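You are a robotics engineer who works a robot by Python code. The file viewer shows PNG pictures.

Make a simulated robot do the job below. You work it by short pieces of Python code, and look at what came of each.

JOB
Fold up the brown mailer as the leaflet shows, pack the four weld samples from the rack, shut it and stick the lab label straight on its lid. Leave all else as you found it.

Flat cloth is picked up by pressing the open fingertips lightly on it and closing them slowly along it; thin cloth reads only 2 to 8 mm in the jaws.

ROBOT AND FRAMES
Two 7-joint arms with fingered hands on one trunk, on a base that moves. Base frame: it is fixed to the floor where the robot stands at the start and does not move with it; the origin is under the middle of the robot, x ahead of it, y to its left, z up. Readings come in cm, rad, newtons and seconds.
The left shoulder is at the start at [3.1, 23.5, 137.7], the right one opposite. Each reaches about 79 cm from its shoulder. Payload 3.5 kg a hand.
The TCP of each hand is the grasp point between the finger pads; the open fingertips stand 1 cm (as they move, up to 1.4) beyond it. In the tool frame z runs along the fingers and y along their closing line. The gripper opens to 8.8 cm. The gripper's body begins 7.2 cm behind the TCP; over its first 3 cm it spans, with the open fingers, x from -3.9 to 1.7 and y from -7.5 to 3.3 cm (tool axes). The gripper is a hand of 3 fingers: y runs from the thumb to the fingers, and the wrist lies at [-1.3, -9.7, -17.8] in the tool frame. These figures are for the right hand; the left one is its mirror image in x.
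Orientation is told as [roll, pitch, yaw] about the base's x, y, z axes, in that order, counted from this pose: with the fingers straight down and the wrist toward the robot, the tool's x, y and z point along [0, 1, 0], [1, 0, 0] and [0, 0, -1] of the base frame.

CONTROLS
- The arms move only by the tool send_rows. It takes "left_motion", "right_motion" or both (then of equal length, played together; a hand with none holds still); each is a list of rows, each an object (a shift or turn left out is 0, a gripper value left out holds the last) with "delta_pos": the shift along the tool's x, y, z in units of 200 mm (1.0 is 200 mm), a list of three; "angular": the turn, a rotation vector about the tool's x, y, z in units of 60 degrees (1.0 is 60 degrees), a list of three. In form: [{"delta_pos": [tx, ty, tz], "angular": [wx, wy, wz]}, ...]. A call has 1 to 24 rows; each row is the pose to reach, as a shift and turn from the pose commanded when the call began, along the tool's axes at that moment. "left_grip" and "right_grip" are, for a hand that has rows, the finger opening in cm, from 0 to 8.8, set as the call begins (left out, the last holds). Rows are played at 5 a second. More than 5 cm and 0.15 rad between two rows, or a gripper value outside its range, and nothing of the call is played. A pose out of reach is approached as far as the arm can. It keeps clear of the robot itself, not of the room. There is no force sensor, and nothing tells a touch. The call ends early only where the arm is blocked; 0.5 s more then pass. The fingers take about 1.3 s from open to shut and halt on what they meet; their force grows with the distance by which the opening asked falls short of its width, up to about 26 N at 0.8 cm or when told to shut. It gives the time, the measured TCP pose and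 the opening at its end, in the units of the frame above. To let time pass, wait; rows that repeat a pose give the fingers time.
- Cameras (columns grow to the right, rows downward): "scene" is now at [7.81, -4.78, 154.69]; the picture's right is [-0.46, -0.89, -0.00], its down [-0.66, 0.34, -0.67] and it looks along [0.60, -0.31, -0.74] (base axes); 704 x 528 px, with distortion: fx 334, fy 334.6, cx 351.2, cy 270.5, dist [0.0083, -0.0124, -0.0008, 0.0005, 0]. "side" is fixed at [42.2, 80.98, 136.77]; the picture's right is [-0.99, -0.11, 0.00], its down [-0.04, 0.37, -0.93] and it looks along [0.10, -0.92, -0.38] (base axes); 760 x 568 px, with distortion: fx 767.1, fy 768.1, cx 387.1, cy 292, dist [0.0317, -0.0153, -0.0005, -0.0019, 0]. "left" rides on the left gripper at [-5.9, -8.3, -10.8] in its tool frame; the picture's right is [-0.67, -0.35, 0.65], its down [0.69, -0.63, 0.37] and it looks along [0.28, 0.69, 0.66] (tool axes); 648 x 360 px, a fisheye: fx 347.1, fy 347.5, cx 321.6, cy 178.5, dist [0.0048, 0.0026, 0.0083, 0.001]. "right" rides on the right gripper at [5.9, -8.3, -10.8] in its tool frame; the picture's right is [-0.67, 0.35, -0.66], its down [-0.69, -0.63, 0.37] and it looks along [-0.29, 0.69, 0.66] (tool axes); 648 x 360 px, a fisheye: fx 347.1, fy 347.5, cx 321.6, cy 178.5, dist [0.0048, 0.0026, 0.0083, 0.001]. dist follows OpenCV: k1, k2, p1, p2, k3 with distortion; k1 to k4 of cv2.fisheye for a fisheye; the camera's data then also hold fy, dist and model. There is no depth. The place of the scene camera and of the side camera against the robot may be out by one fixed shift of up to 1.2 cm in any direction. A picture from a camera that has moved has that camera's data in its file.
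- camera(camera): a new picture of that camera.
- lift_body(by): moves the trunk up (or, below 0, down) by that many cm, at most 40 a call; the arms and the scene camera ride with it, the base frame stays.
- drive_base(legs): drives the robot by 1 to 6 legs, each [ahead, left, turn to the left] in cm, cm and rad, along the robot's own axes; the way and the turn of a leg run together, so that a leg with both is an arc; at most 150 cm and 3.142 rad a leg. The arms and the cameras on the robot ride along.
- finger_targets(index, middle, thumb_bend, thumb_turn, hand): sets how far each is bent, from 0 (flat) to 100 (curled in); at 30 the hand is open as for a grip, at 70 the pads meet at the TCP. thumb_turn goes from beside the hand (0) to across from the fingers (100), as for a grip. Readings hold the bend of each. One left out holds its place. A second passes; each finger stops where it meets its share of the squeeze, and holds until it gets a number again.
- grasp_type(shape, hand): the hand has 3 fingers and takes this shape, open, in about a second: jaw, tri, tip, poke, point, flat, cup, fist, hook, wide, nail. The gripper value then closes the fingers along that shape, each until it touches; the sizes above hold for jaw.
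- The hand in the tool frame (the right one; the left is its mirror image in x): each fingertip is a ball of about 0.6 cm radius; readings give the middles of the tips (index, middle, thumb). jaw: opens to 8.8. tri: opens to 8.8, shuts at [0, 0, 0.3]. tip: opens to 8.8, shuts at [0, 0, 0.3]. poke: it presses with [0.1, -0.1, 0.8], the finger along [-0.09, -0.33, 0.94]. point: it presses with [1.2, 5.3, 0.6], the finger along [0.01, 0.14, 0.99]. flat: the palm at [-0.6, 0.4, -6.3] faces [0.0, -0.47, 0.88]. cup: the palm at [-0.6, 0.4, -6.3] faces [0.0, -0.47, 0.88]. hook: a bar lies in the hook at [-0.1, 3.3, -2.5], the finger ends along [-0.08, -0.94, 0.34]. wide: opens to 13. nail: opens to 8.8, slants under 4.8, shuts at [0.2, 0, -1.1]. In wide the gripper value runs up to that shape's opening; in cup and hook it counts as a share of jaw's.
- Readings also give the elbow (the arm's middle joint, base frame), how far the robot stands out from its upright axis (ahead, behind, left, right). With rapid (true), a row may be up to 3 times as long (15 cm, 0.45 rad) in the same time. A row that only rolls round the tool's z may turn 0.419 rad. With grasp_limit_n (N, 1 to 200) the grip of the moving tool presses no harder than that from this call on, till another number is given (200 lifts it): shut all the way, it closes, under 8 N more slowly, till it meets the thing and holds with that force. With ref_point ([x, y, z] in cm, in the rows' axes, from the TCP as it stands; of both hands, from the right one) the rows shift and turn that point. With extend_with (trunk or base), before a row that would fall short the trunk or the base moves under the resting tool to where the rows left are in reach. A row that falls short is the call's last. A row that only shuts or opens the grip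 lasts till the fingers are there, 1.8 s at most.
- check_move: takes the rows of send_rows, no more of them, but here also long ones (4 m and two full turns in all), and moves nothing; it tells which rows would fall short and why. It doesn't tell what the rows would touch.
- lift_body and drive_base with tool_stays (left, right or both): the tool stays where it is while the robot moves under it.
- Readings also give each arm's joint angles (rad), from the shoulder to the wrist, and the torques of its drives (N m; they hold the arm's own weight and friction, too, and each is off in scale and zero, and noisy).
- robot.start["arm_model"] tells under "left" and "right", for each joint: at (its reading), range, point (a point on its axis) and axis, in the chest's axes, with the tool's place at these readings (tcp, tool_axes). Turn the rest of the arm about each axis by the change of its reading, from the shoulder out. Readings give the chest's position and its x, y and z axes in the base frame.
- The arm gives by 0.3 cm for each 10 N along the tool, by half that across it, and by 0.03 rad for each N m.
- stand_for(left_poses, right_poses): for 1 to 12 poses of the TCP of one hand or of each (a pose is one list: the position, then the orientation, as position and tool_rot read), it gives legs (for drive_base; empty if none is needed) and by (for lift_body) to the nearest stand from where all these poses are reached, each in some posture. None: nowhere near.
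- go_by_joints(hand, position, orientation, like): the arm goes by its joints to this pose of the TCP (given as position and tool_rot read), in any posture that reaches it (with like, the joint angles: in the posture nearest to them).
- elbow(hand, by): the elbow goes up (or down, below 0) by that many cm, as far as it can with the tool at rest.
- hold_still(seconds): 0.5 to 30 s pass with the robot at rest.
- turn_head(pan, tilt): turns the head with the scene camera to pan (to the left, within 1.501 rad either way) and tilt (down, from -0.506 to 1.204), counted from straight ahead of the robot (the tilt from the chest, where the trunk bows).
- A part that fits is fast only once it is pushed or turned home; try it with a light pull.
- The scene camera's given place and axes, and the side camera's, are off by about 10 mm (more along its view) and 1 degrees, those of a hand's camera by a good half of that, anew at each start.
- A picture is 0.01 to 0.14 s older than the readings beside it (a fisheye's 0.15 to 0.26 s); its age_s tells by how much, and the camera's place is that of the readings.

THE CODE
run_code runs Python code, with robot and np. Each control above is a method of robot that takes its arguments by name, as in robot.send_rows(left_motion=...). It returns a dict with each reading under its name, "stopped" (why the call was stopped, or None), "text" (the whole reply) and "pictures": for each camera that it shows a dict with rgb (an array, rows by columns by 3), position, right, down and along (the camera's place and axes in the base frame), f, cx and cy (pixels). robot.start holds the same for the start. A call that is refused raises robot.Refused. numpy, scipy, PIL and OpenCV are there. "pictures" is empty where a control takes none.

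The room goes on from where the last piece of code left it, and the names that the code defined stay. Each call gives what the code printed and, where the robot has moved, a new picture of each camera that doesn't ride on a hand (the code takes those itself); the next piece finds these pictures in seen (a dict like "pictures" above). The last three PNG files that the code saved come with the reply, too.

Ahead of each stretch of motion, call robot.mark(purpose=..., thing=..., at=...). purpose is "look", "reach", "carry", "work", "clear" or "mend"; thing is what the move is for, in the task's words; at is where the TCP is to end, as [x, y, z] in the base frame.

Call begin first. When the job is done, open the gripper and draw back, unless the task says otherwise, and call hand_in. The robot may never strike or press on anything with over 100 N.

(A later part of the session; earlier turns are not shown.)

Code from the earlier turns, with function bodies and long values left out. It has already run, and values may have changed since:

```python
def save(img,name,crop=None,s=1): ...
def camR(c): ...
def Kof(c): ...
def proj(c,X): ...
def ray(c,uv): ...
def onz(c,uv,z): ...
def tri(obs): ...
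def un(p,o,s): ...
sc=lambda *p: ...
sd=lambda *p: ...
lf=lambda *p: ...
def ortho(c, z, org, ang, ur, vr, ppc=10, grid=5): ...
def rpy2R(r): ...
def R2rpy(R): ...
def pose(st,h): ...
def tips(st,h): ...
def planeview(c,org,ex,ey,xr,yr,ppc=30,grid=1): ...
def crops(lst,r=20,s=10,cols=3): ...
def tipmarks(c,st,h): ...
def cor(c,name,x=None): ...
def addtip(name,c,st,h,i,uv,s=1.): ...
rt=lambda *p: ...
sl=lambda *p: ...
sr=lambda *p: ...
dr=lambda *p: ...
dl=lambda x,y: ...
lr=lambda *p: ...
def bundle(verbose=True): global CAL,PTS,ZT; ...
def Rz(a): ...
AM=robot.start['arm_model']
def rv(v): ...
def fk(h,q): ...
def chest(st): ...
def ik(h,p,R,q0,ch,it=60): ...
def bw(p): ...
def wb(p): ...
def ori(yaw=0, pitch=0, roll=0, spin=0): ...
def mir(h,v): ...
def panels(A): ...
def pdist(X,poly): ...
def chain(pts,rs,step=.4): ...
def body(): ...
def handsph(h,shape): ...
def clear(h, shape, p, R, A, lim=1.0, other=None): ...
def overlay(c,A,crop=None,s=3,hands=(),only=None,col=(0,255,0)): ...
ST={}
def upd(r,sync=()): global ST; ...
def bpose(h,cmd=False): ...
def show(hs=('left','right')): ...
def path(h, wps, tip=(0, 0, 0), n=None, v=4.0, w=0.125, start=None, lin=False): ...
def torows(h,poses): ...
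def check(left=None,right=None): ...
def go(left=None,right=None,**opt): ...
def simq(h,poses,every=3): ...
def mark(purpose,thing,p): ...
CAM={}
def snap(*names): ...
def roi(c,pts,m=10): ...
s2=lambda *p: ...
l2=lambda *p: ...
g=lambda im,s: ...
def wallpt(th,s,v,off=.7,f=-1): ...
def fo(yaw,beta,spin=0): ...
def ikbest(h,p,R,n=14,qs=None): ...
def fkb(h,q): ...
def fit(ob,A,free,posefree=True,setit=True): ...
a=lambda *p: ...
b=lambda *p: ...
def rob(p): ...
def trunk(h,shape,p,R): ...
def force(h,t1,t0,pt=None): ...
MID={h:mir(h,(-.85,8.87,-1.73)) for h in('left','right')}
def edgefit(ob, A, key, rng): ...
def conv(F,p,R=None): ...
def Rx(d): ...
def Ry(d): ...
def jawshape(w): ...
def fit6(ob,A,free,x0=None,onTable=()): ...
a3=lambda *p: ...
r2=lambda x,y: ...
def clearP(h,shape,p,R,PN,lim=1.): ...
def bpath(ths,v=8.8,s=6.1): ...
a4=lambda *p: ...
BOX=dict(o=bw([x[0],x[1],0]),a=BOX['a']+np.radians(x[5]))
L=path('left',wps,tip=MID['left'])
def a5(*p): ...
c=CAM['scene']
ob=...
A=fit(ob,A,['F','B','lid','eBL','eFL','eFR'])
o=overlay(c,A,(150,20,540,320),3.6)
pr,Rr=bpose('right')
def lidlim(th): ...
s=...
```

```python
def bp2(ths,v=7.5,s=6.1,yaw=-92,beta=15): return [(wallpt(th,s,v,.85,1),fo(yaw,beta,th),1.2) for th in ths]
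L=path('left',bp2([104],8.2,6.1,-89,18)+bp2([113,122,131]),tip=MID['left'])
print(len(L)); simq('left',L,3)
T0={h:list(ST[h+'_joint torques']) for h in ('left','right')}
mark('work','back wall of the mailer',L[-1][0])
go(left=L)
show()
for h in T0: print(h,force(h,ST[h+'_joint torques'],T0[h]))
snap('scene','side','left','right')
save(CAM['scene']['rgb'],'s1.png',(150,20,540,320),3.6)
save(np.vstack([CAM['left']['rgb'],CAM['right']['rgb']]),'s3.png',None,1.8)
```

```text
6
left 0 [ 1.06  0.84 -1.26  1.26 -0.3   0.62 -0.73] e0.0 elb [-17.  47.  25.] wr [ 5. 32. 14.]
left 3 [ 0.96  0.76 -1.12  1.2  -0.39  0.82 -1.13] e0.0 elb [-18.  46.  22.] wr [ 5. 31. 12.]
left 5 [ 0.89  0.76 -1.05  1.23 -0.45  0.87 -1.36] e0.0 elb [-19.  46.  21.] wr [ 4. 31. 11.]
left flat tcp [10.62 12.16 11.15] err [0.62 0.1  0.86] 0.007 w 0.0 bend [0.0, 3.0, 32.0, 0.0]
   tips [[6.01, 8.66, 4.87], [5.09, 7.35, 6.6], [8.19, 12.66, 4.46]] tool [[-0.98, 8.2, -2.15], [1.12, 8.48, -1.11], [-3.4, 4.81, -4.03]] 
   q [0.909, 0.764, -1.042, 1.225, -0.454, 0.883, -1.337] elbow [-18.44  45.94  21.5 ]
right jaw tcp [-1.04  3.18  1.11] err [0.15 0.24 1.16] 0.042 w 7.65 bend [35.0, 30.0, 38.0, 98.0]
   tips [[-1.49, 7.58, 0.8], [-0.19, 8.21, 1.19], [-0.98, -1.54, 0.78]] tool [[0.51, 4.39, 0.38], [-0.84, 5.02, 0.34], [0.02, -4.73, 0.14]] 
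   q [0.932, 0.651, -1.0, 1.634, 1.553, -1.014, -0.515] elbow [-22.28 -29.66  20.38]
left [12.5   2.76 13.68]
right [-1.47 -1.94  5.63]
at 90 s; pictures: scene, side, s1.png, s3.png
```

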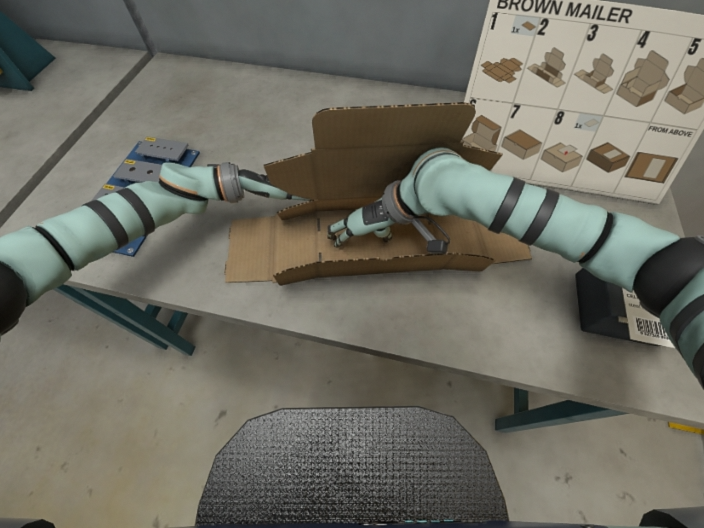

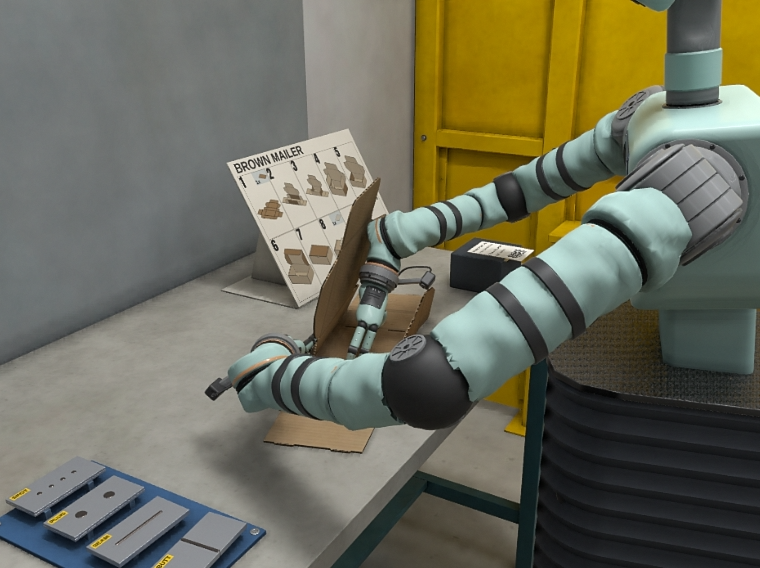

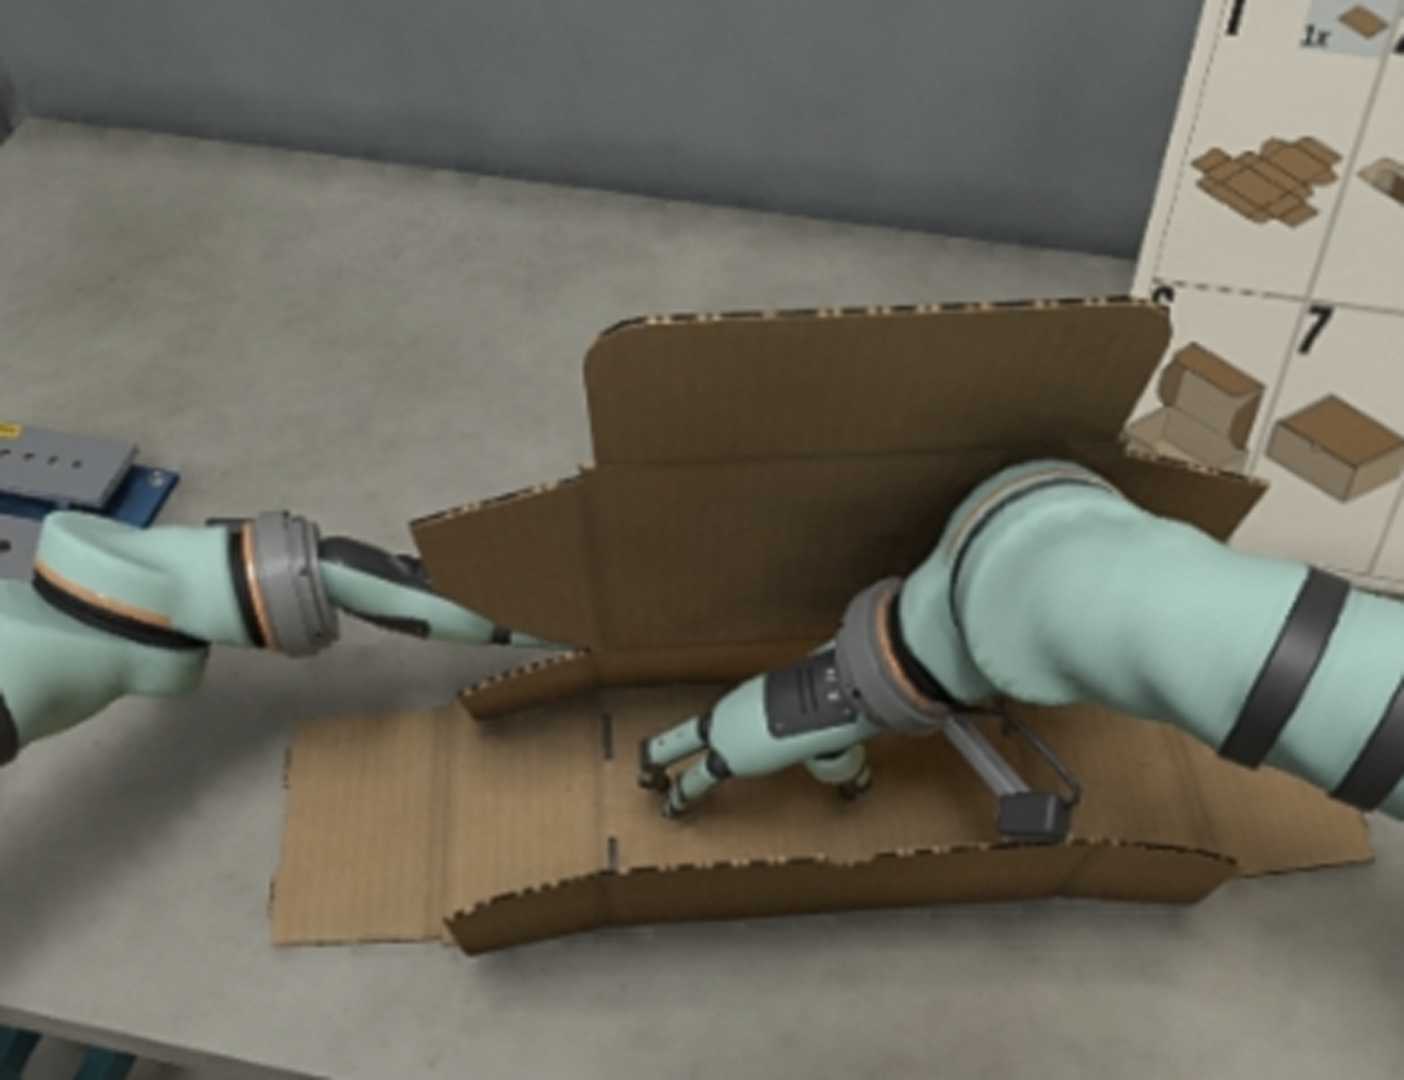

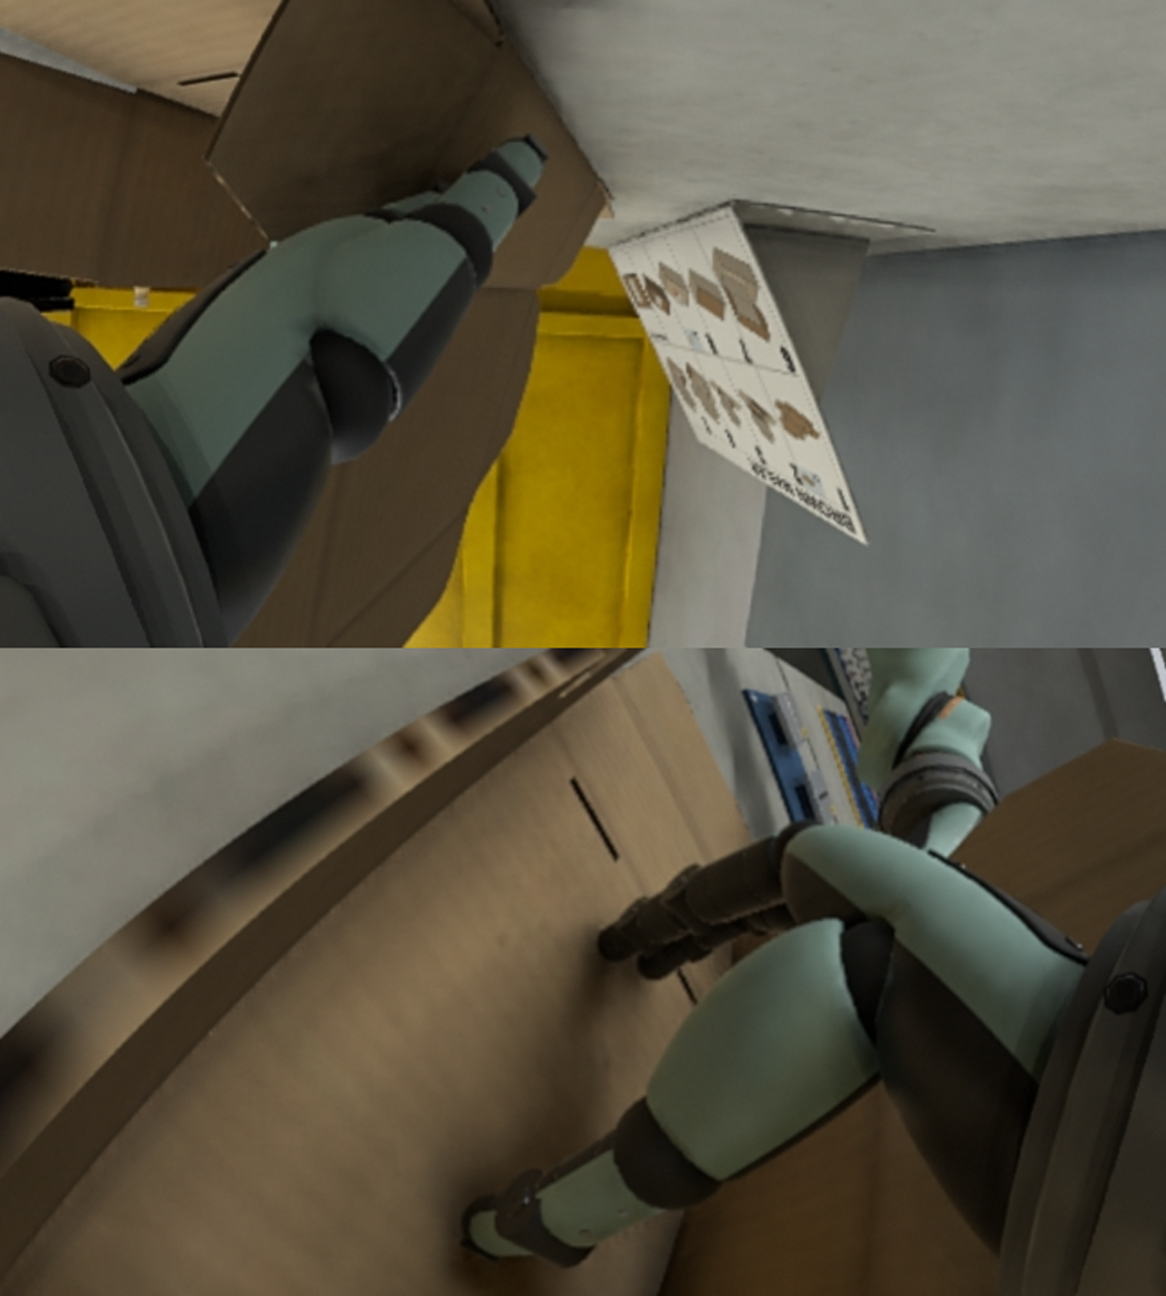

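```python
c=CAM['scene']; s=CAM['side']
ob=[(c,'iL',2,a5(293,716)),(c,'iL',3,a5(272,943)),(c,'iR',3,a5(1374,859)),(c,'F',2,a5(604,873)),(c,'lid',1,a5(591,652)),(c,'eBL',2,a5(458,693)),(c,'eBL',1,a5(476,719)),
(c,'eFL',2,a5(445,920)),(c,'eFL',1,a5(469,955)),(c,'eFR',2,a5(1238,860)),(c,'eFR',1,a5(1197,903)),(c,'lid',2,a5(582,467)),(CAM['left'],'eBL',2,l2(207,160))]
x,PN=fit6(ob,A,['F','B','lid','eBL','eFL','eFR'])
print(PN['eBL'].round(2))
print(panels({'B':90})['eBL'].round(2))
save(CAM['left']['rgb'],'s3.png',(80,0,400,200),4)
```

```text
pos [-0.2  -0.04  0.43] rpy [ 0.73 -1.61  0.37] {'F': 81.9, 'B': 117.1, 'lid': -15.2, 'eBL': 12.7, 'eFL': -7.1, 'eFR': -8.3} res [0.4 0.2 1.  0.9 4.  2.4 0.4 0.5 0.4 2.2 0.3 0.9 0.4]
[[ 7.08 11.    0.95]
 [ 5.69 17.83  0.29]
 [ 2.95 17.75  5.29]
 [ 2.8  15.49  6.6 ]
 [ 3.57 10.9   7.35]]
[[ 7.5  11.    0.2 ]
 [ 7.5  18.    0.2 ]
 [ 7.5  18.    5.9 ]
 [ 7.5  15.7   7.15]
 [ 7.5  11.    7.5 ]]
at 90 s; pictures: s3.png
```

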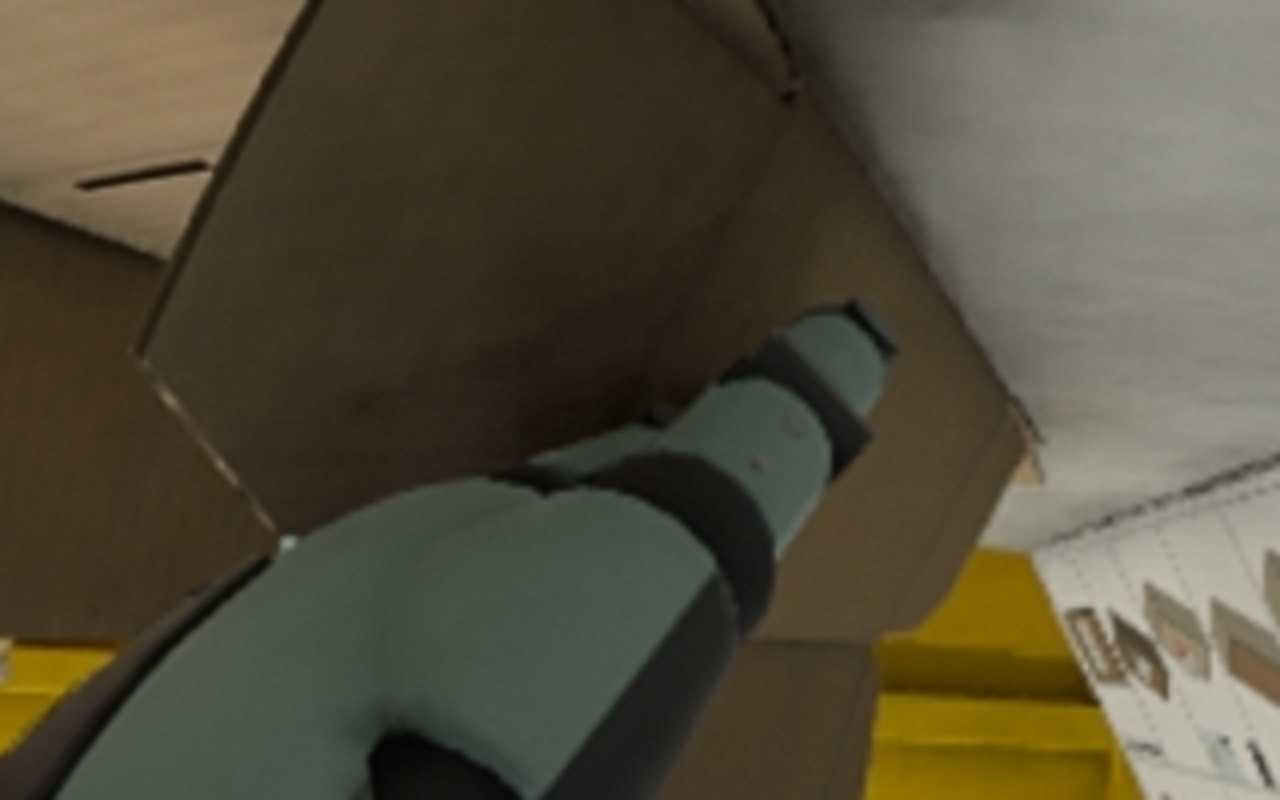

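```python
L=path('left',[(wallpt(th,6.2,7.5,.85,1),fo(-92,15,sp),.6) for th,sp in((138,135),(145,139))],tip=MID['left'])
print(len(L))
go(left=L)
show()
for h in T0: print(h,force(h,ST[h+'_joint torques'],T0[h]))
snap('scene','side','left','right')
save(CAM['scene']['rgb'],'s1.png',(150,20,540,320),3.6)
save(np.vstack([CAM['left']['rgb'],CAM['right']['rgb']]),'s3.png',None,1.8)
```

```text
3
left flat tcp [ 8.35 11.91 10.71] err [0.18 0.03 0.6 ] 0.010 w 8.06 bend [1.0, 2.0, 32.0, 0.0]
   tips [[4.71, 8.61, 4.03], [3.28, 7.27, 5.1], [6.9, 12.39, 3.74]] tool [[-1.0, 7.95, -2.13], [0.95, 8.71, -1.38], [-3.4, 4.81, -4.03]] 
   q [0.841, 0.754, -0.993, 1.264, -0.489, 0.899, -1.499] elbow [-20.    46.28  20.19]
right jaw tcp [-1.33  3.04  0.94] err [-0.14  0.1   0.99] 0.035 w 7.41 bend [38.0, 30.0, 38.0, 98.0]
   tips [[-1.8, 7.19, 0.62], [-0.54, 8.08, 0.98], [-1.22, -1.68, 0.64]] tool [[0.48, 4.15, 0.36], [-0.84, 5.02, 0.34], [0.02, -4.73, 0.14]] 
   q [0.934, 0.648, -1.007, 1.628, 1.562, -1.021, -0.524] elbow [-22.25 -29.25  20.32]
left [ 8.61 -1.14  7.98]
right [-10.53  -3.3    2.39]
at 93 s; pictures: scene, side, s1.png, s3.png
```

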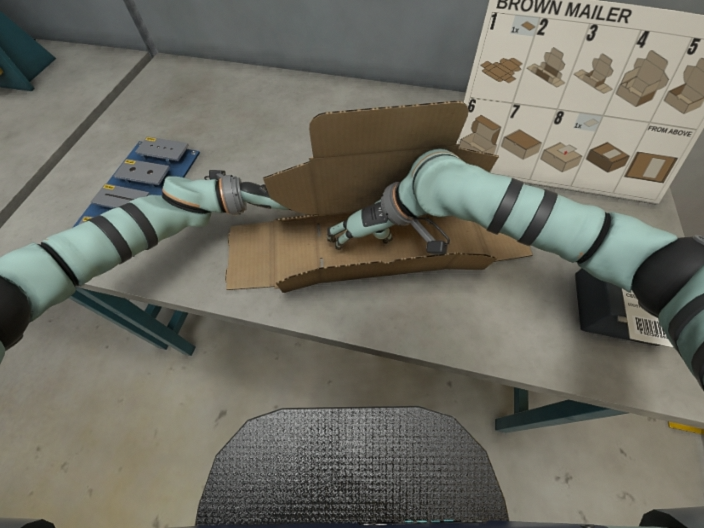

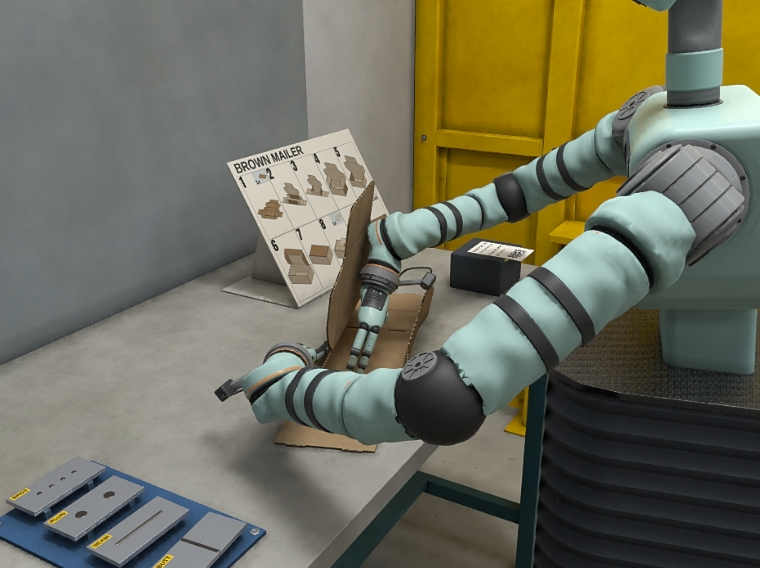

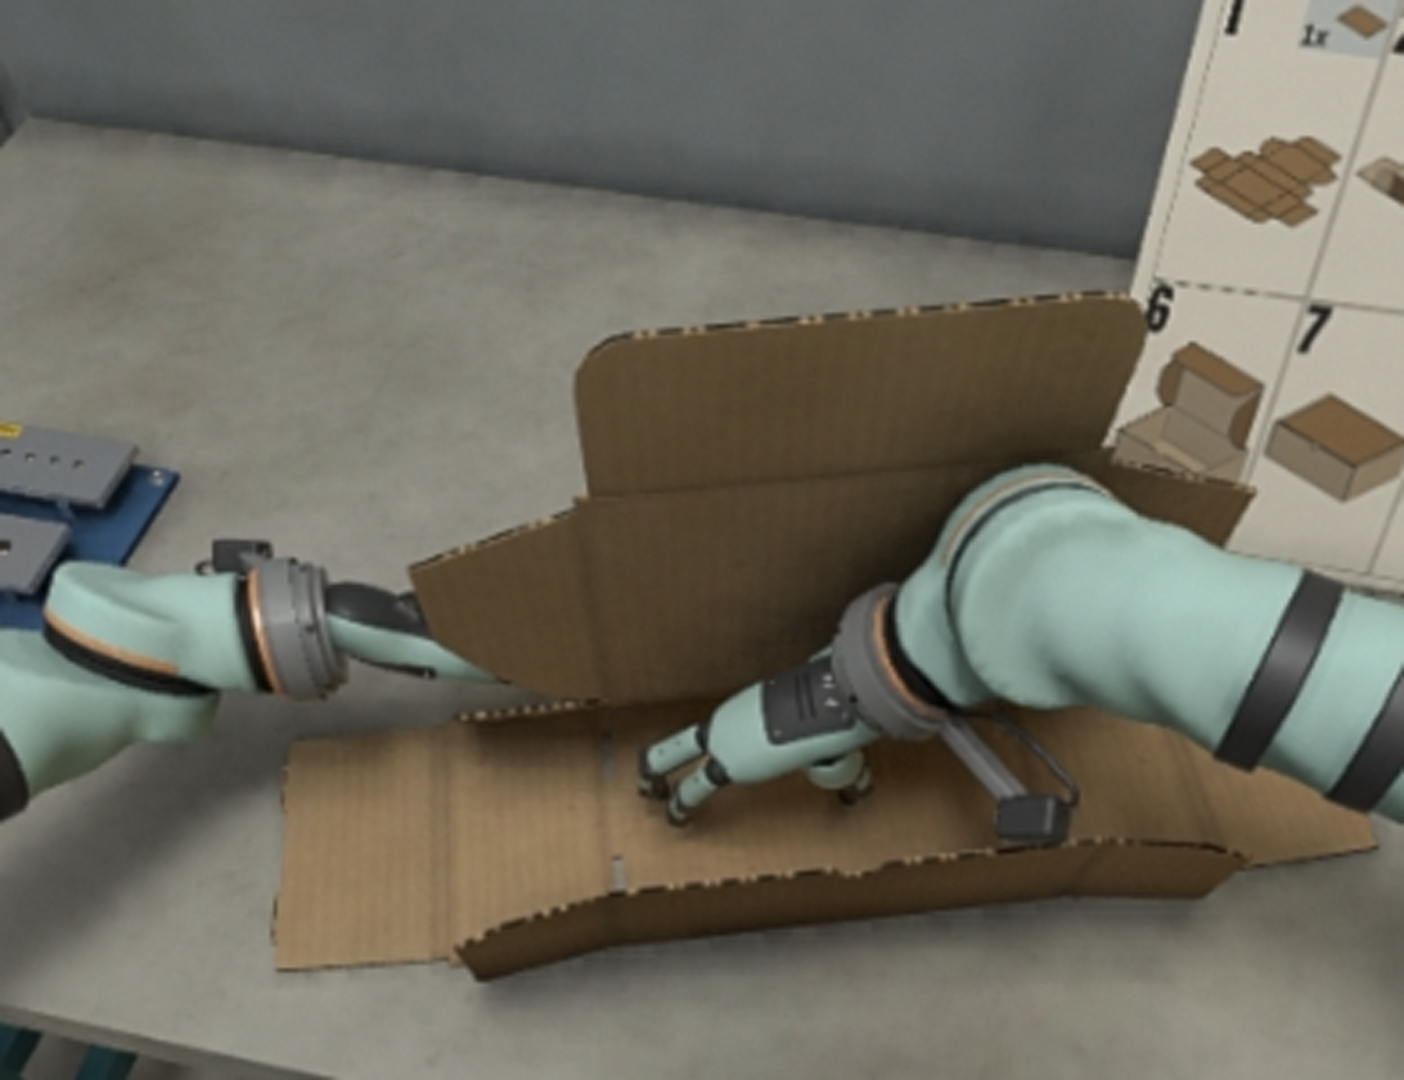

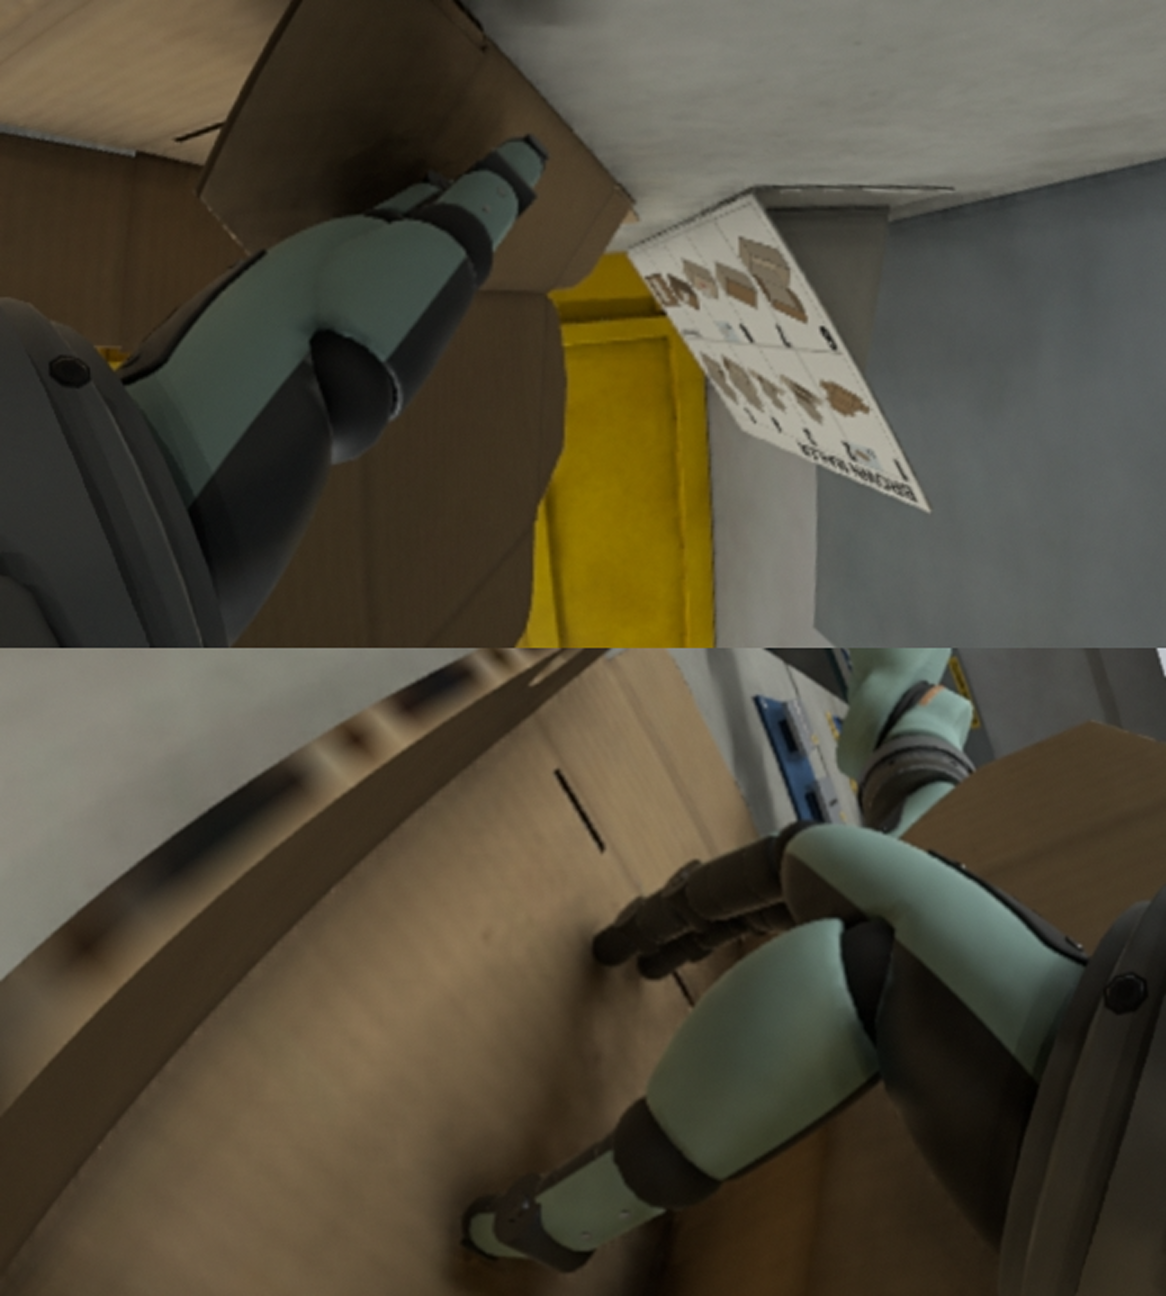

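```python
c=CAM['scene']; s=CAM['side']
ob=[(c,'iL',2,a5(291,743)),(c,'iL',3,a5(277,970)),(c,'iR',3,a5(1379,846)),(c,'F',2,a5(612,893)),(c,'lid',1,a5(597,700)),(c,'eBL',2,a5(456,718)),
(c,'eFL',2,a5(456,946)),(c,'eFL',1,a5(481,981)),(c,'eFR',2,a5(1245,855)),(c,'eFR',1,a5(1203,896)),(c,'lid',2,a5(574,500)),(c,'lid',3,a5(1114,448)),(CAM['left'],'eBL',2,l2(200,195))]
A=fit(ob,{**A,'B':130,'lid':-30,'eBL':3},['F','B','lid','eBL','eFL','eFR'])
show()
p,R=bpose('left',True); t=p+R@MID['left']; print('cmd tip',t, np.degrees(np.arctan2(t[2]+.1,t[0]-7.5)),np.hypot(t[2]+.1,t[0]-7.5))
```

```text
shift [-0.87 -0.05  0.  ] turn 2.93 {'F': 81.7, 'B': 125.1, 'lid': -26.3, 'eBL': 2.2, 'eFL': -5.9, 'eFR': -8.1} res [3.3 3.5 1.9 1.  2.1 2.2 0.5 1.  1.7 0.6 0.4 0.4 1.1]
left flat tcp [ 9.82 11.47 10.71] err [0.18 0.02 0.6 ] 0.010 w 8.06 bend [1.0, 2.0, 32.0, 0.0]
   tips [[6.02, 8.36, 4.03], [4.52, 7.1, 5.1], [8.4, 12.02, 3.74]] tool [[-1.0, 7.95, -2.13], [0.95, 8.71, -1.38], [-3.4, 4.81, -4.03]] 
   q [0.841, 0.754, -0.993, 1.264, -0.489, 0.899, -1.499] elbow [-16.73  47.24  20.19]
right jaw tcp [-0.3   3.11  0.94] err [-0.14  0.11  0.99] 0.035 w 7.41 bend [38.0, 30.0, 38.0, 98.0]
   tips [[-0.56, 7.28, 0.62], [0.74, 8.1, 0.98], [-0.43, -1.62, 0.64]] tool [[0.48, 4.15, 0.36], [-0.84, 5.02, 0.34], [0.02, -4.73, 0.14]] 
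   q [0.934, 0.648, -1.007, 1.628, 1.562, -1.021, -0.524] elbow [-22.84 -28.07  20.32]
cmd tip [4.16 7.34 4.15] 128.12223257917213 5.405462422690068
at 93 s; pictures: none, as the robot has not moved
```

```python
L=path('left',[(np.array([3.65,7.3,3.3]),fo(-93,15,141),.5),(np.array([3.0,7.3,2.5]),fo(-93,15,143),.5)],tip=MID['left'])
print(len(L), clear('left','flat',L[-1][0]+[0.3,0,.8],L[-1][1],{**A,'B':142,'lid':-55,'eBL':-5},.5))
mark('work','back wall of the mailer',L[-1][0])
go(left=L)
show()
for h in T0: print(h,force(h,ST[h+'_joint torques'],T0[h]))
snap('scene','side','left','right')
save(CAM['scene']['rgb'],'s1.png',(150,20,540,320),3.6)
save(np.vstack([CAM['left']['rgb'],CAM['right']['rgb']]),'s3.png',None,1.8)
```

```text
5 ['index-B -0.1', 'index-eBL 0.5', 'middle-B -0.6', 'middle-eBL 0.2']
left flat tcp [ 8.53 11.29 10.08] err [ 0.53 -0.22  1.28] 0.015 w 8.06 bend [2.0, 4.0, 32.0, 0.0]
   tips [[5.31, 7.88, 3.4], [3.78, 6.96, 4.34], [7.55, 11.75, 3.02]] tool [[-0.96, 7.89, -1.85], [0.91, 8.46, -1.38], [-3.4, 4.81, -4.03]] 
   q [0.784, 0.742, -0.96, 1.297, -0.497, 0.873, -1.578] elbow [-17.76  47.8   18.97]
right jaw tcp [-0.48  3.29  0.92] err [-0.31  0.29  0.97] 0.034 w 7.41 bend [38.0, 30.0, 38.0, 98.0]
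   tips [[-0.73, 7.46, 0.59], [0.56, 8.28, 0.96], [-0.65, -1.42, 0.76]] tool [[0.48, 4.15, 0.36], [-0.84, 5.02, 0.34], [0.04, -4.72, -0.01]] 
   q [0.93, 0.646, -1.009, 1.63, 1.553, -1.018, -0.524] elbow [-22.72 -28.19  20.38]
left [18.93 -3.62 23.02]
right [-10.65  -0.24   2.88]
at 95 s; pictures: scene, side, s1.png, s3.png
```

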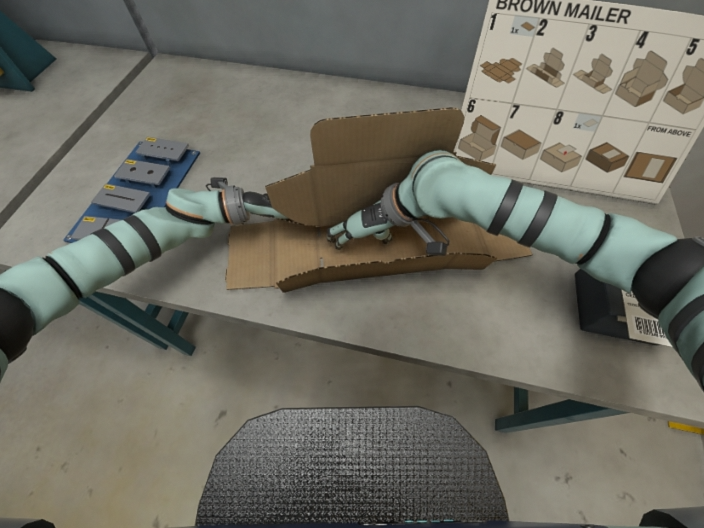

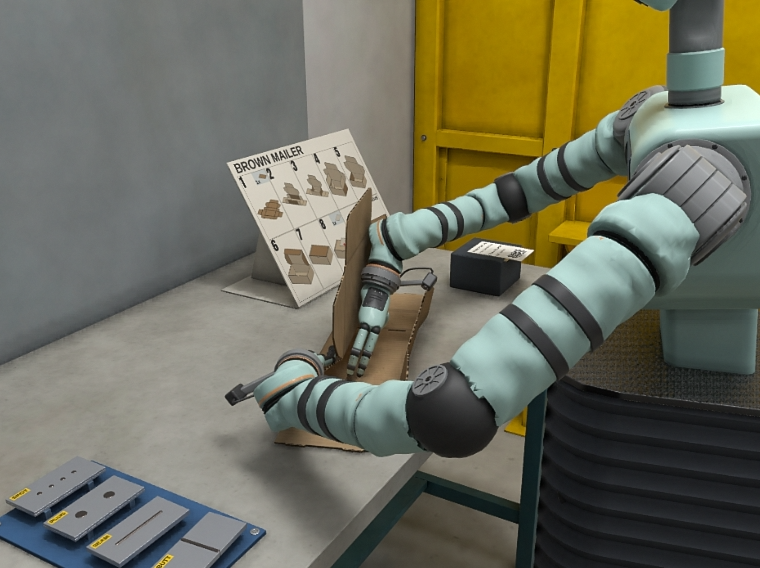

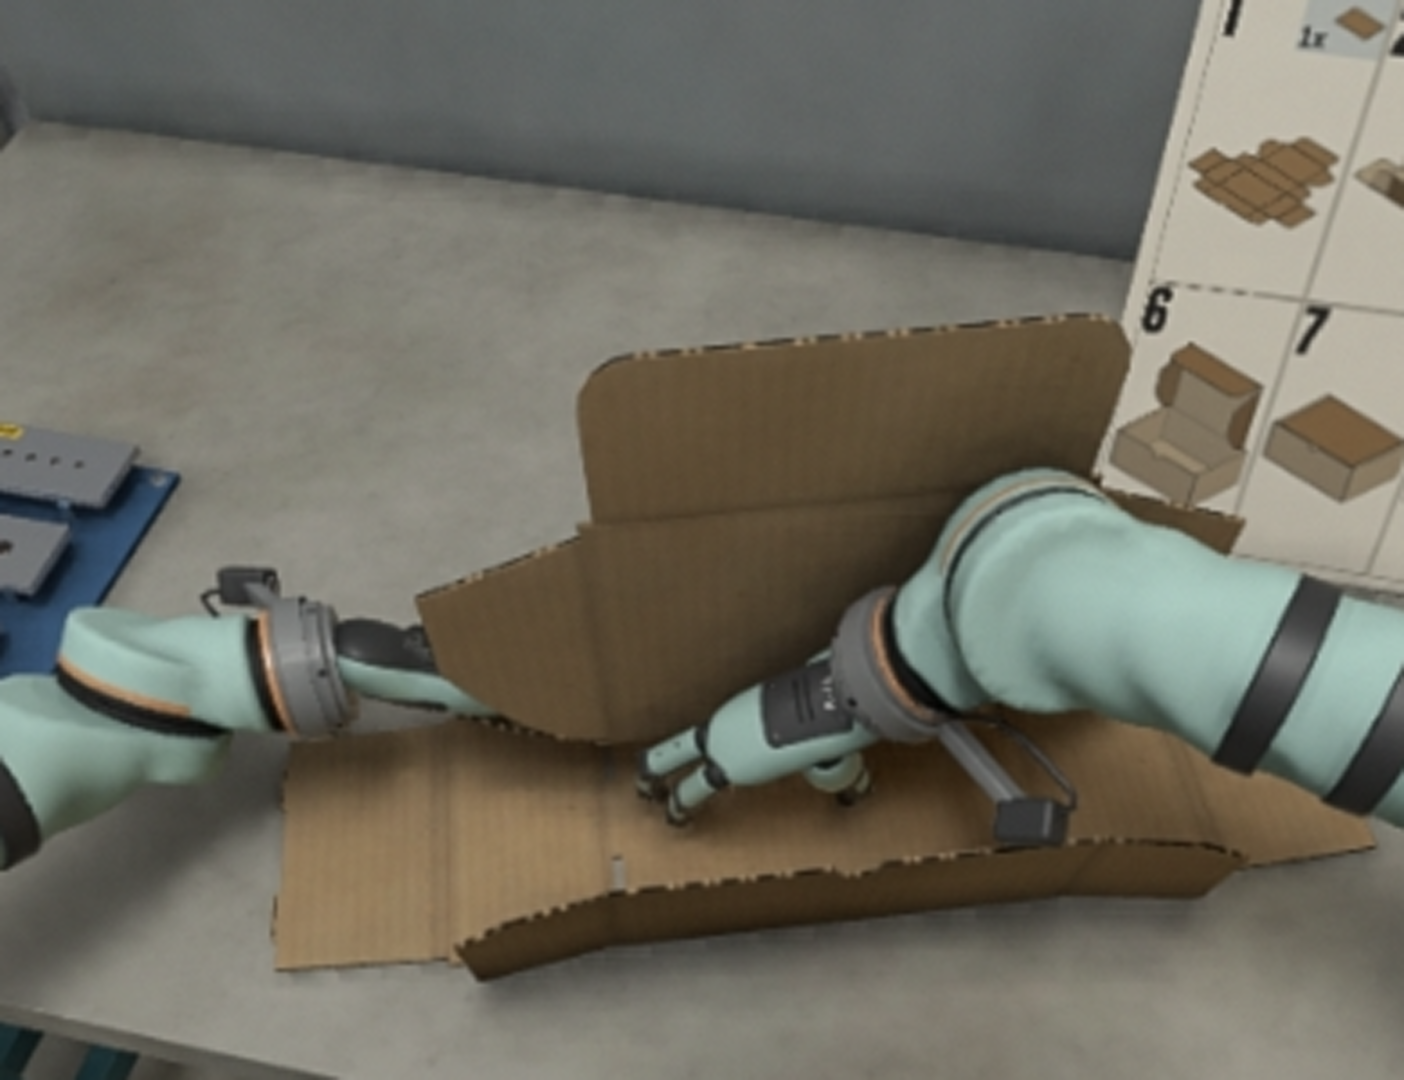

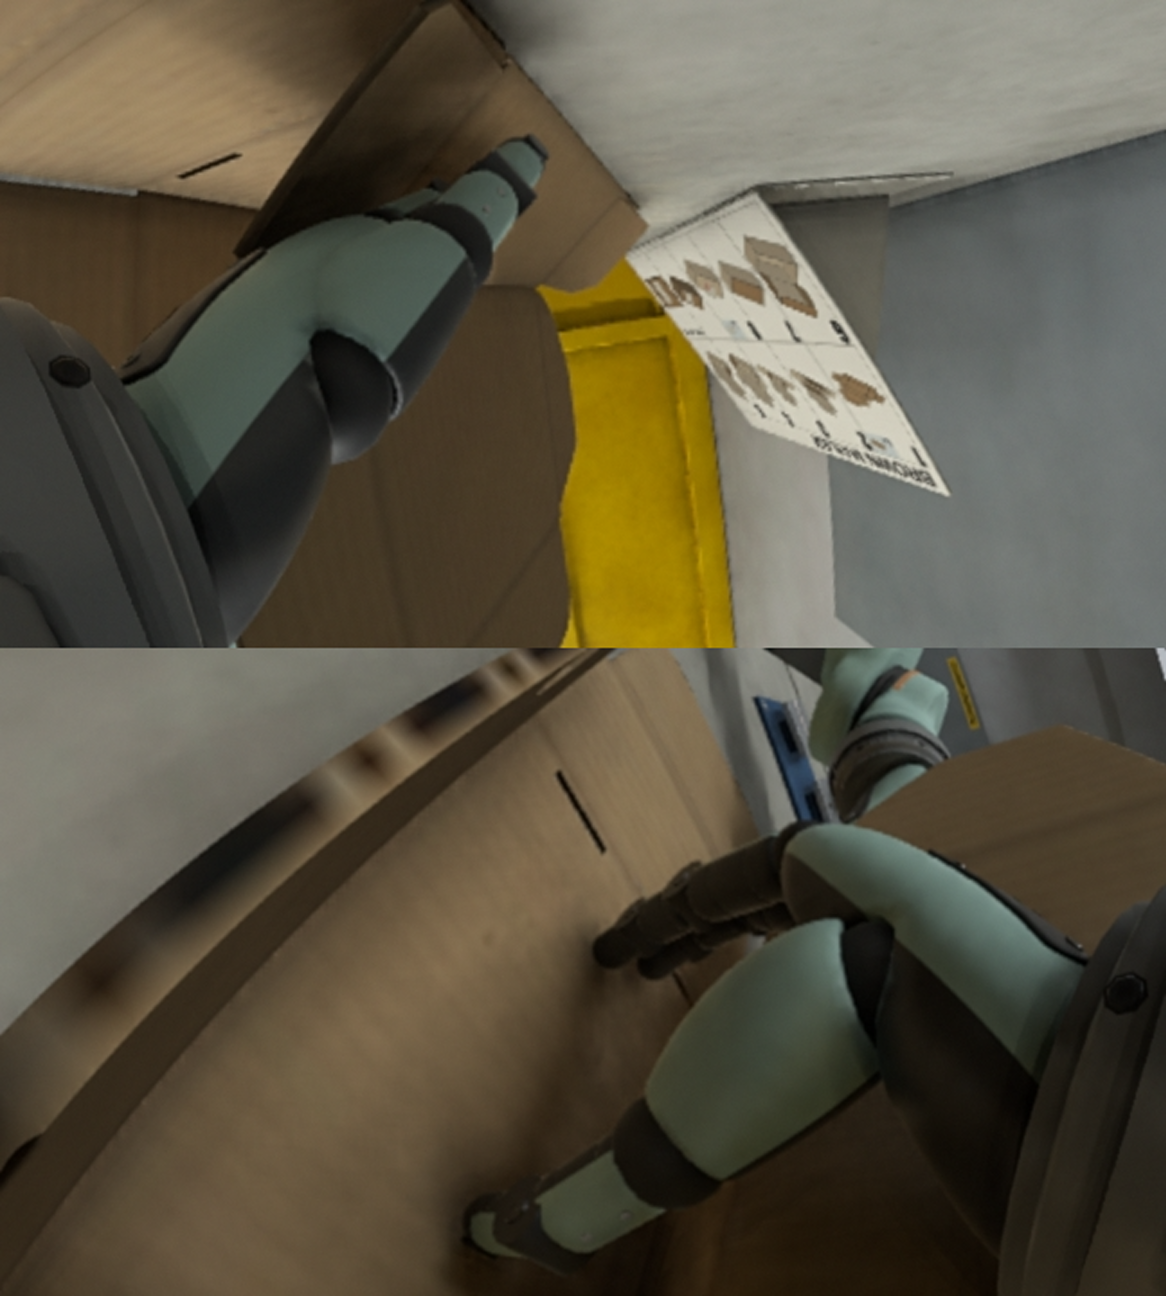

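```python
s=CAM['side']; l=CAM['left']
TL=tri([(s,np.array([227.5,162.])),(l,l2(949,495))]); TR=tri([(s,np.array([348.5,129.])),(l,l2(754,424))]); BL=tri([(s,np.array([299,306.])),(l,l2(754,192))])
print(TL,TR,BL)
```

```text
(array([ 86.85, -57.38, 106.56]), [0.049641653993158404, 0.049641653993159]) (array([ 70.63, -97.09, 106.23]), [0.2351853312954353, 0.2351853312954393]) (array([ 73.03, -51.64,  80.36]), [0.14795166380562338, 0.14795166380562044])
at 95 s; pictures: none, as the robot has not moved
```

```python
TLw,TRw,BLw=TL[0],TR[0],np.array([72.8,-51.2,80.2])
rk=np.array([[62.5,12.8],[88.2,1.5],[93.7,15.7],[68,27]])
dp=np.array([[33.5,-59.5],[45.5,-64.5],[40.5,-76],[28,-70]])
OBS={'leaf':np.array([BLw,TLw,TRw,BLw+TRw-TLw]),'rack':np.c_[rk,[82.6]*4],'disp':np.c_[dp,[87.7]*4]}
def env(h,shape,p,R,lim=2.):
    return clearP(h,shape,p,R,{k:wb(v) if False else np.array([wb(x) for x in v]) for k,v in OBS.items()},lim)+trunk(h,shape,p,R)
def earpt(th,r,h,off,f,side,W):
    t=np.radians(th); w=np.radians(W); H=np.array([f*(7.5+h*np.cos(w)),side*11,-.1+h*np.sin(w)]); n=np.array([-f*np.sin(w),0,np.cos(w)]); v=np.array([0,side,0.])
    return H+r*(np.cos(t)*v+np.sin(t)*n)+off*(np.sin(t)*v-np.cos(t)*n)
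def rep(h,shape,tip,R,A,lim=1.,t=None,other=None):
    p=tip-R@(MID[h] if t is None else np.array(t)); return clear(h,shape,p,R,A,lim,other)+env(h,shape,p,R)
A1={**A,'B':68,'lid':-20,'eBL':-8,'eBR':-8}
for th,s,v,yaw,beta,sp in ((85,6.0,7.5,-92,18,85),(66,5.6,8,-90,20,66),(58,5.2,10,-90,22,60),(58,4.6,13,-90,25,60),(56,4.4,15.5,-90,28,60),(56,4.4,15.5,-90,22,40),(56,4.4,15.5,-90,22,90)):
    t=wallpt(th,s,v,.85,1); R=fo(yaw,beta,sp); p=t-R@MID['left']
    print(th,t.round(1),rep('left','flat',t,R,{**A1,'B':max(68,th)}),'cam',(p+R@np.array([-5.9,-8.3,-10.8])).round(1))
BOXN={'o':np.array([52.0,-26.5,80.32]),'a':-0.04}
B0=dict(BOX); BOX.update(BOXN)
print('rack',[wb(x).round(1) for x in OBS['rack']])
for yaw,beta,sp in((-90,28,60),(-90,22,40),(-90,22,90),(-90,28,80)):
    t=wallpt(56,4.4,15.5,.85,1);R=fo(yaw,beta,sp); print(rep('left','flat',t,R,A1))
BOX.update(B0)
```

```text
85 [8.9 7.5 5.8] ['palm-eBL -0.9', 'palm-dL 0.4', 'index-B 0.4', 'index-eBL -0.4', 'middle-B 0.0', 'middle-lid 0.2', 'middle-eBL -0.0', 'middle-dL -0.1', 'thumb-eBL 0.5'] cam [12.3 27.7  5. ]
66 [10.6  8.   4.7] ['palm-eBL -0.2', 'index-B 0.1', 'index-eBL -0.8', 'middle-B -0.2', 'middle-lid 0.5', 'middle-eBL -0.6', 'middle-dL 0.2', 'thumb-eBL -0.6'] cam [10.9 28.5  4.1]
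58 [11.  10.   3.9] ['palm-eBL -0.2', 'index-B 0.9', 'index-eBL -0.8', 'middle-B 0.9', 'middle-eBL -0.5', 'thumb-eBL -0.5'] cam [10.5 30.6  4. ]
58 [10.7 13.   3.4] ['index-eBL -0.8', 'middle-eBL -0.7', 'thumb-eBL 0.3'] cam [10.2 33.5  4.6]
56 [10.7 15.5  3.1] ['index-eBL -0.4', 'middle-eBL -0.5'] cam [10.2 35.9  5.4]
56 [10.7 15.5  3.1] ['index-eBL -0.7', 'middle-eBL -0.2'] cam [ 7.7 35.8  3.8]
56 [10.7 15.5  3.1] ['index-eBL 0.6', 'middle-eBL -0.5', 'thumb-table 0.4', 'cam-rack 1.8'] cam [14.  35.8  4. ]
rack [array([ 8.9, 39.7,  2.3]), array([35.1, 29.4,  2.3]), array([40. , 43.8,  2.3]), array([13.8, 54.1,  2.3])]
['index-eBL -0.4', 'middle-eBL -0.5', 'cam-rack 1.6']
['index-eBL -0.7', 'middle-eBL -0.2', 'cam-rack 1.3']
['index-eBL 0.6', 'middle-eBL -0.5', 'thumb-table 0.4', 'cam-rack -0.5']
['index-eBL 0.3', 'middle-eBL -0.6', 'thumb-table 1.0', 'cam-rack 1.4']
at 95 s; pictures: none, as the robot has not moved
```

```python
A1={**A,'B':68,'lid':-20,'eBL':-5,'eBR':-5}
W=[(135,5.7,7.3,-93,15,138),(120,6.0,7.5,-93,15,122),(102,6.0,7.7,-94,17,104),(84,5.9,8.3,-95,20,86),(68,5.6,9.3,-96,23,72),(57,5.3,10.5,-97,26,65)]
wps=[]
for th,s,v,yaw,beta,sp in W:
    t=wallpt(th,s,v,.85,1); R=fo(yaw,beta,sp); wps.append((t,R,2.2))
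    print(th,t.round(1),rep('left','flat',t,R,{**A1,'B':max(68,th),'lid':-20-max(0,th-110)},.5))
L=path('left',wps,tip=MID['left']); print(len(L)); simq('left',L,3)
BOXN={'o':np.array([50.3,-28.1,80.32]),'a':BOX['a']}
B0=dict(BOX); BOX.update(BOXN)
for yaw,beta,sp in((-97,28,65),(-100,32,60),(-100,36,50)):
    t=earpt(-8,4.5,4.3,1.2,1,1,68);R=fo(yaw,beta,sp); print(t.round(1),rep('left','flat',t,R,A1))
for roll in (0,-5,-8):
    print(roll,rep('right','jaw',np.array([0,-3,.3]),ori(90,0,roll),A1,1.5,(0,0,0)),[(round(m,2),q.round(2)) for m,q,e in ikbest('right',np.array([0,-3,.3]),ori(90,0,roll),6)[:1]])
BOX.update(B0)
```

```text
135 [4.1 7.3 4.5] ['middle-B 0.1']
120 [5.2 7.5 5.5] ['middle-B 0.1']
102 [7.1 7.7 5.9] ['palm-eBL 0.5', 'middle-B 0.1', 'middle-eBL 0.5']
84 [9.  8.3 5.7] ['palm-eBL -0.1', 'index-eBL 0.2', 'middle-B 0.1', 'middle-lid 0.5', 'middle-eBL 0.1', 'middle-dL 0.2']
68 [10.4  9.3  4.8] ['palm-eBL -0.0', 'index-B 0.5', 'index-eBL -0.6', 'middle-B -0.0', 'middle-eBL -0.4', 'middle-dL 0.4', 'thumb-eBL 0.5']
57 [11.1 10.5  3.9] ['index-eBL 0.1', 'middle-eBL 0.4']
12
left 0 [ 0.82  0.76 -0.99  1.3  -0.48  0.83 -1.47] e0.0 elb [-17.  48.  20.] wr [ 4. 31. 10.]
left 3 [ 0.92  0.8  -1.09  1.29 -0.38  0.74 -1.1 ] e0.0 elb [-16.  48.  22.] wr [ 5. 31. 12.]
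left 6 [ 1.07  0.81 -1.27  1.19 -0.33  0.71 -0.72] e0.0 elb [-13.  47.  25.] wr [ 8. 31. 14.]
left 9 [ 1.23  0.78 -1.49  1.05 -0.31  0.76 -0.35] e0.0 elb [-11.  44.  28.] wr [11. 31. 15.]
left 11 [ 1.31  0.73 -1.65  0.91 -0.33  0.86 -0.13] e0.0 elb [-10.  43.  29.] wr [13. 32. 15.]
[10.8 15.3  3.2] ['index-eBL 0.5', 'middle-eBL 0.2']
[10.8 15.3  3.2] ['index-eBL 0.4', 'middle-eBL 0.3']
[10.8 15.3  3.2] ['index-eBL -0.0', 'middle-eBL 0.3']
0 ['index-base -0.5', 'index-table -0.3', 'middle-base -0.6', 'middle-table -0.4', 'thumb-base -0.4', 'thumb-table -0.2'] [(np.float64(0.02), array([ 1.81,  0.65, -2.3 ,  1.74, -2.84, -0.26, -1.94]))]
-5 ['index-base -0.5', 'index-table -0.3', 'middle-base -0.5', 'middle-table -0.3', 'thumb-base -0.4', 'thumb-table -0.2'] [(np.float64(0.02), array([ 0.41, -0.38,  0.18,  1.79,  1.33, -2.59, -0.52]))]
-8 ['cam-F 1.3', 'cam-eFR 1.4', 'index-base -0.6', 'index-table -0.4', 'middle-base -0.5', 'middle-table -0.3', 'thumb-base -0.4', 'thumb-table -0.2'] [(np.float64(0.02), array([ 0.37, -0.38,  0.16,  1.82,  1.28, -2.52, -0.6 ]))]
at 95 s; pictures: none, as the robot has not moved
```

```python
mark('clear','back wall of the mailer',L[-1][0])
go(left=L)
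show()
snap('scene','side','left','right')
save(CAM['scene']['rgb'],'s1.png',(150,20,540,320),3.6)
save(np.vstack([CAM['left']['rgb'],CAM['right']['rgb']]),'s3.png',None,1.8)
print(np.array(AM['right']['range']).round(2).tolist()); print(np.array(AM['left']['range']).round(2).tolist())
```

```text
left flat tcp [17.86 16.74  3.12] err [ 0.15  0.06 -0.09] 0.008 w 8.06 bend [0.0, 0.0, 32.0, 0.0]
   tips [[10.82, 12.17, 2.54], [11.21, 10.51, 3.7], [10.8, 16.65, 2.05]] tool [[-0.98, 8.08, -2.1], [0.86, 8.93, -1.69], [-3.4, 4.81, -4.03]] 
   q [1.316, 0.744, -1.648, 0.925, -0.33, 0.859, -0.14] elbow [-10.14  42.55  29.58]
right jaw tcp [-0.46  3.34  0.8 ] err [-0.3   0.34  0.85] 0.033 w 7.41 bend [38.0, 30.0, 38.0, 97.0]
   tips [[-0.73, 7.51, 0.46], [0.57, 8.34, 0.83], [-0.8, -1.32, 0.61]] tool [[0.48, 4.15, 0.36], [-0.84, 5.02, 0.34], [0.22, -4.67, -0.01]] 
   q [0.935, 0.646, -1.009, 1.628, 1.562, -1.023, -0.525] elbow [-22.76 -28.44  20.61]
[[-1.15, 2.97], [-0.4, 2.57], [-2.57, 2.57], [0.03, 2.51], [-2.86, 2.86], [-2.86, 2.86], [-3.0, 3.0]]
[[-1.15, 2.97], [-0.4, 2.57], [-2.57, 2.57], [0.03, 2.51], [-2.86, 2.86], [-2.86, 2.86], [-3.0, 3.0]]
at 99 s; pictures: scene, side, s1.png, s3.png
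```

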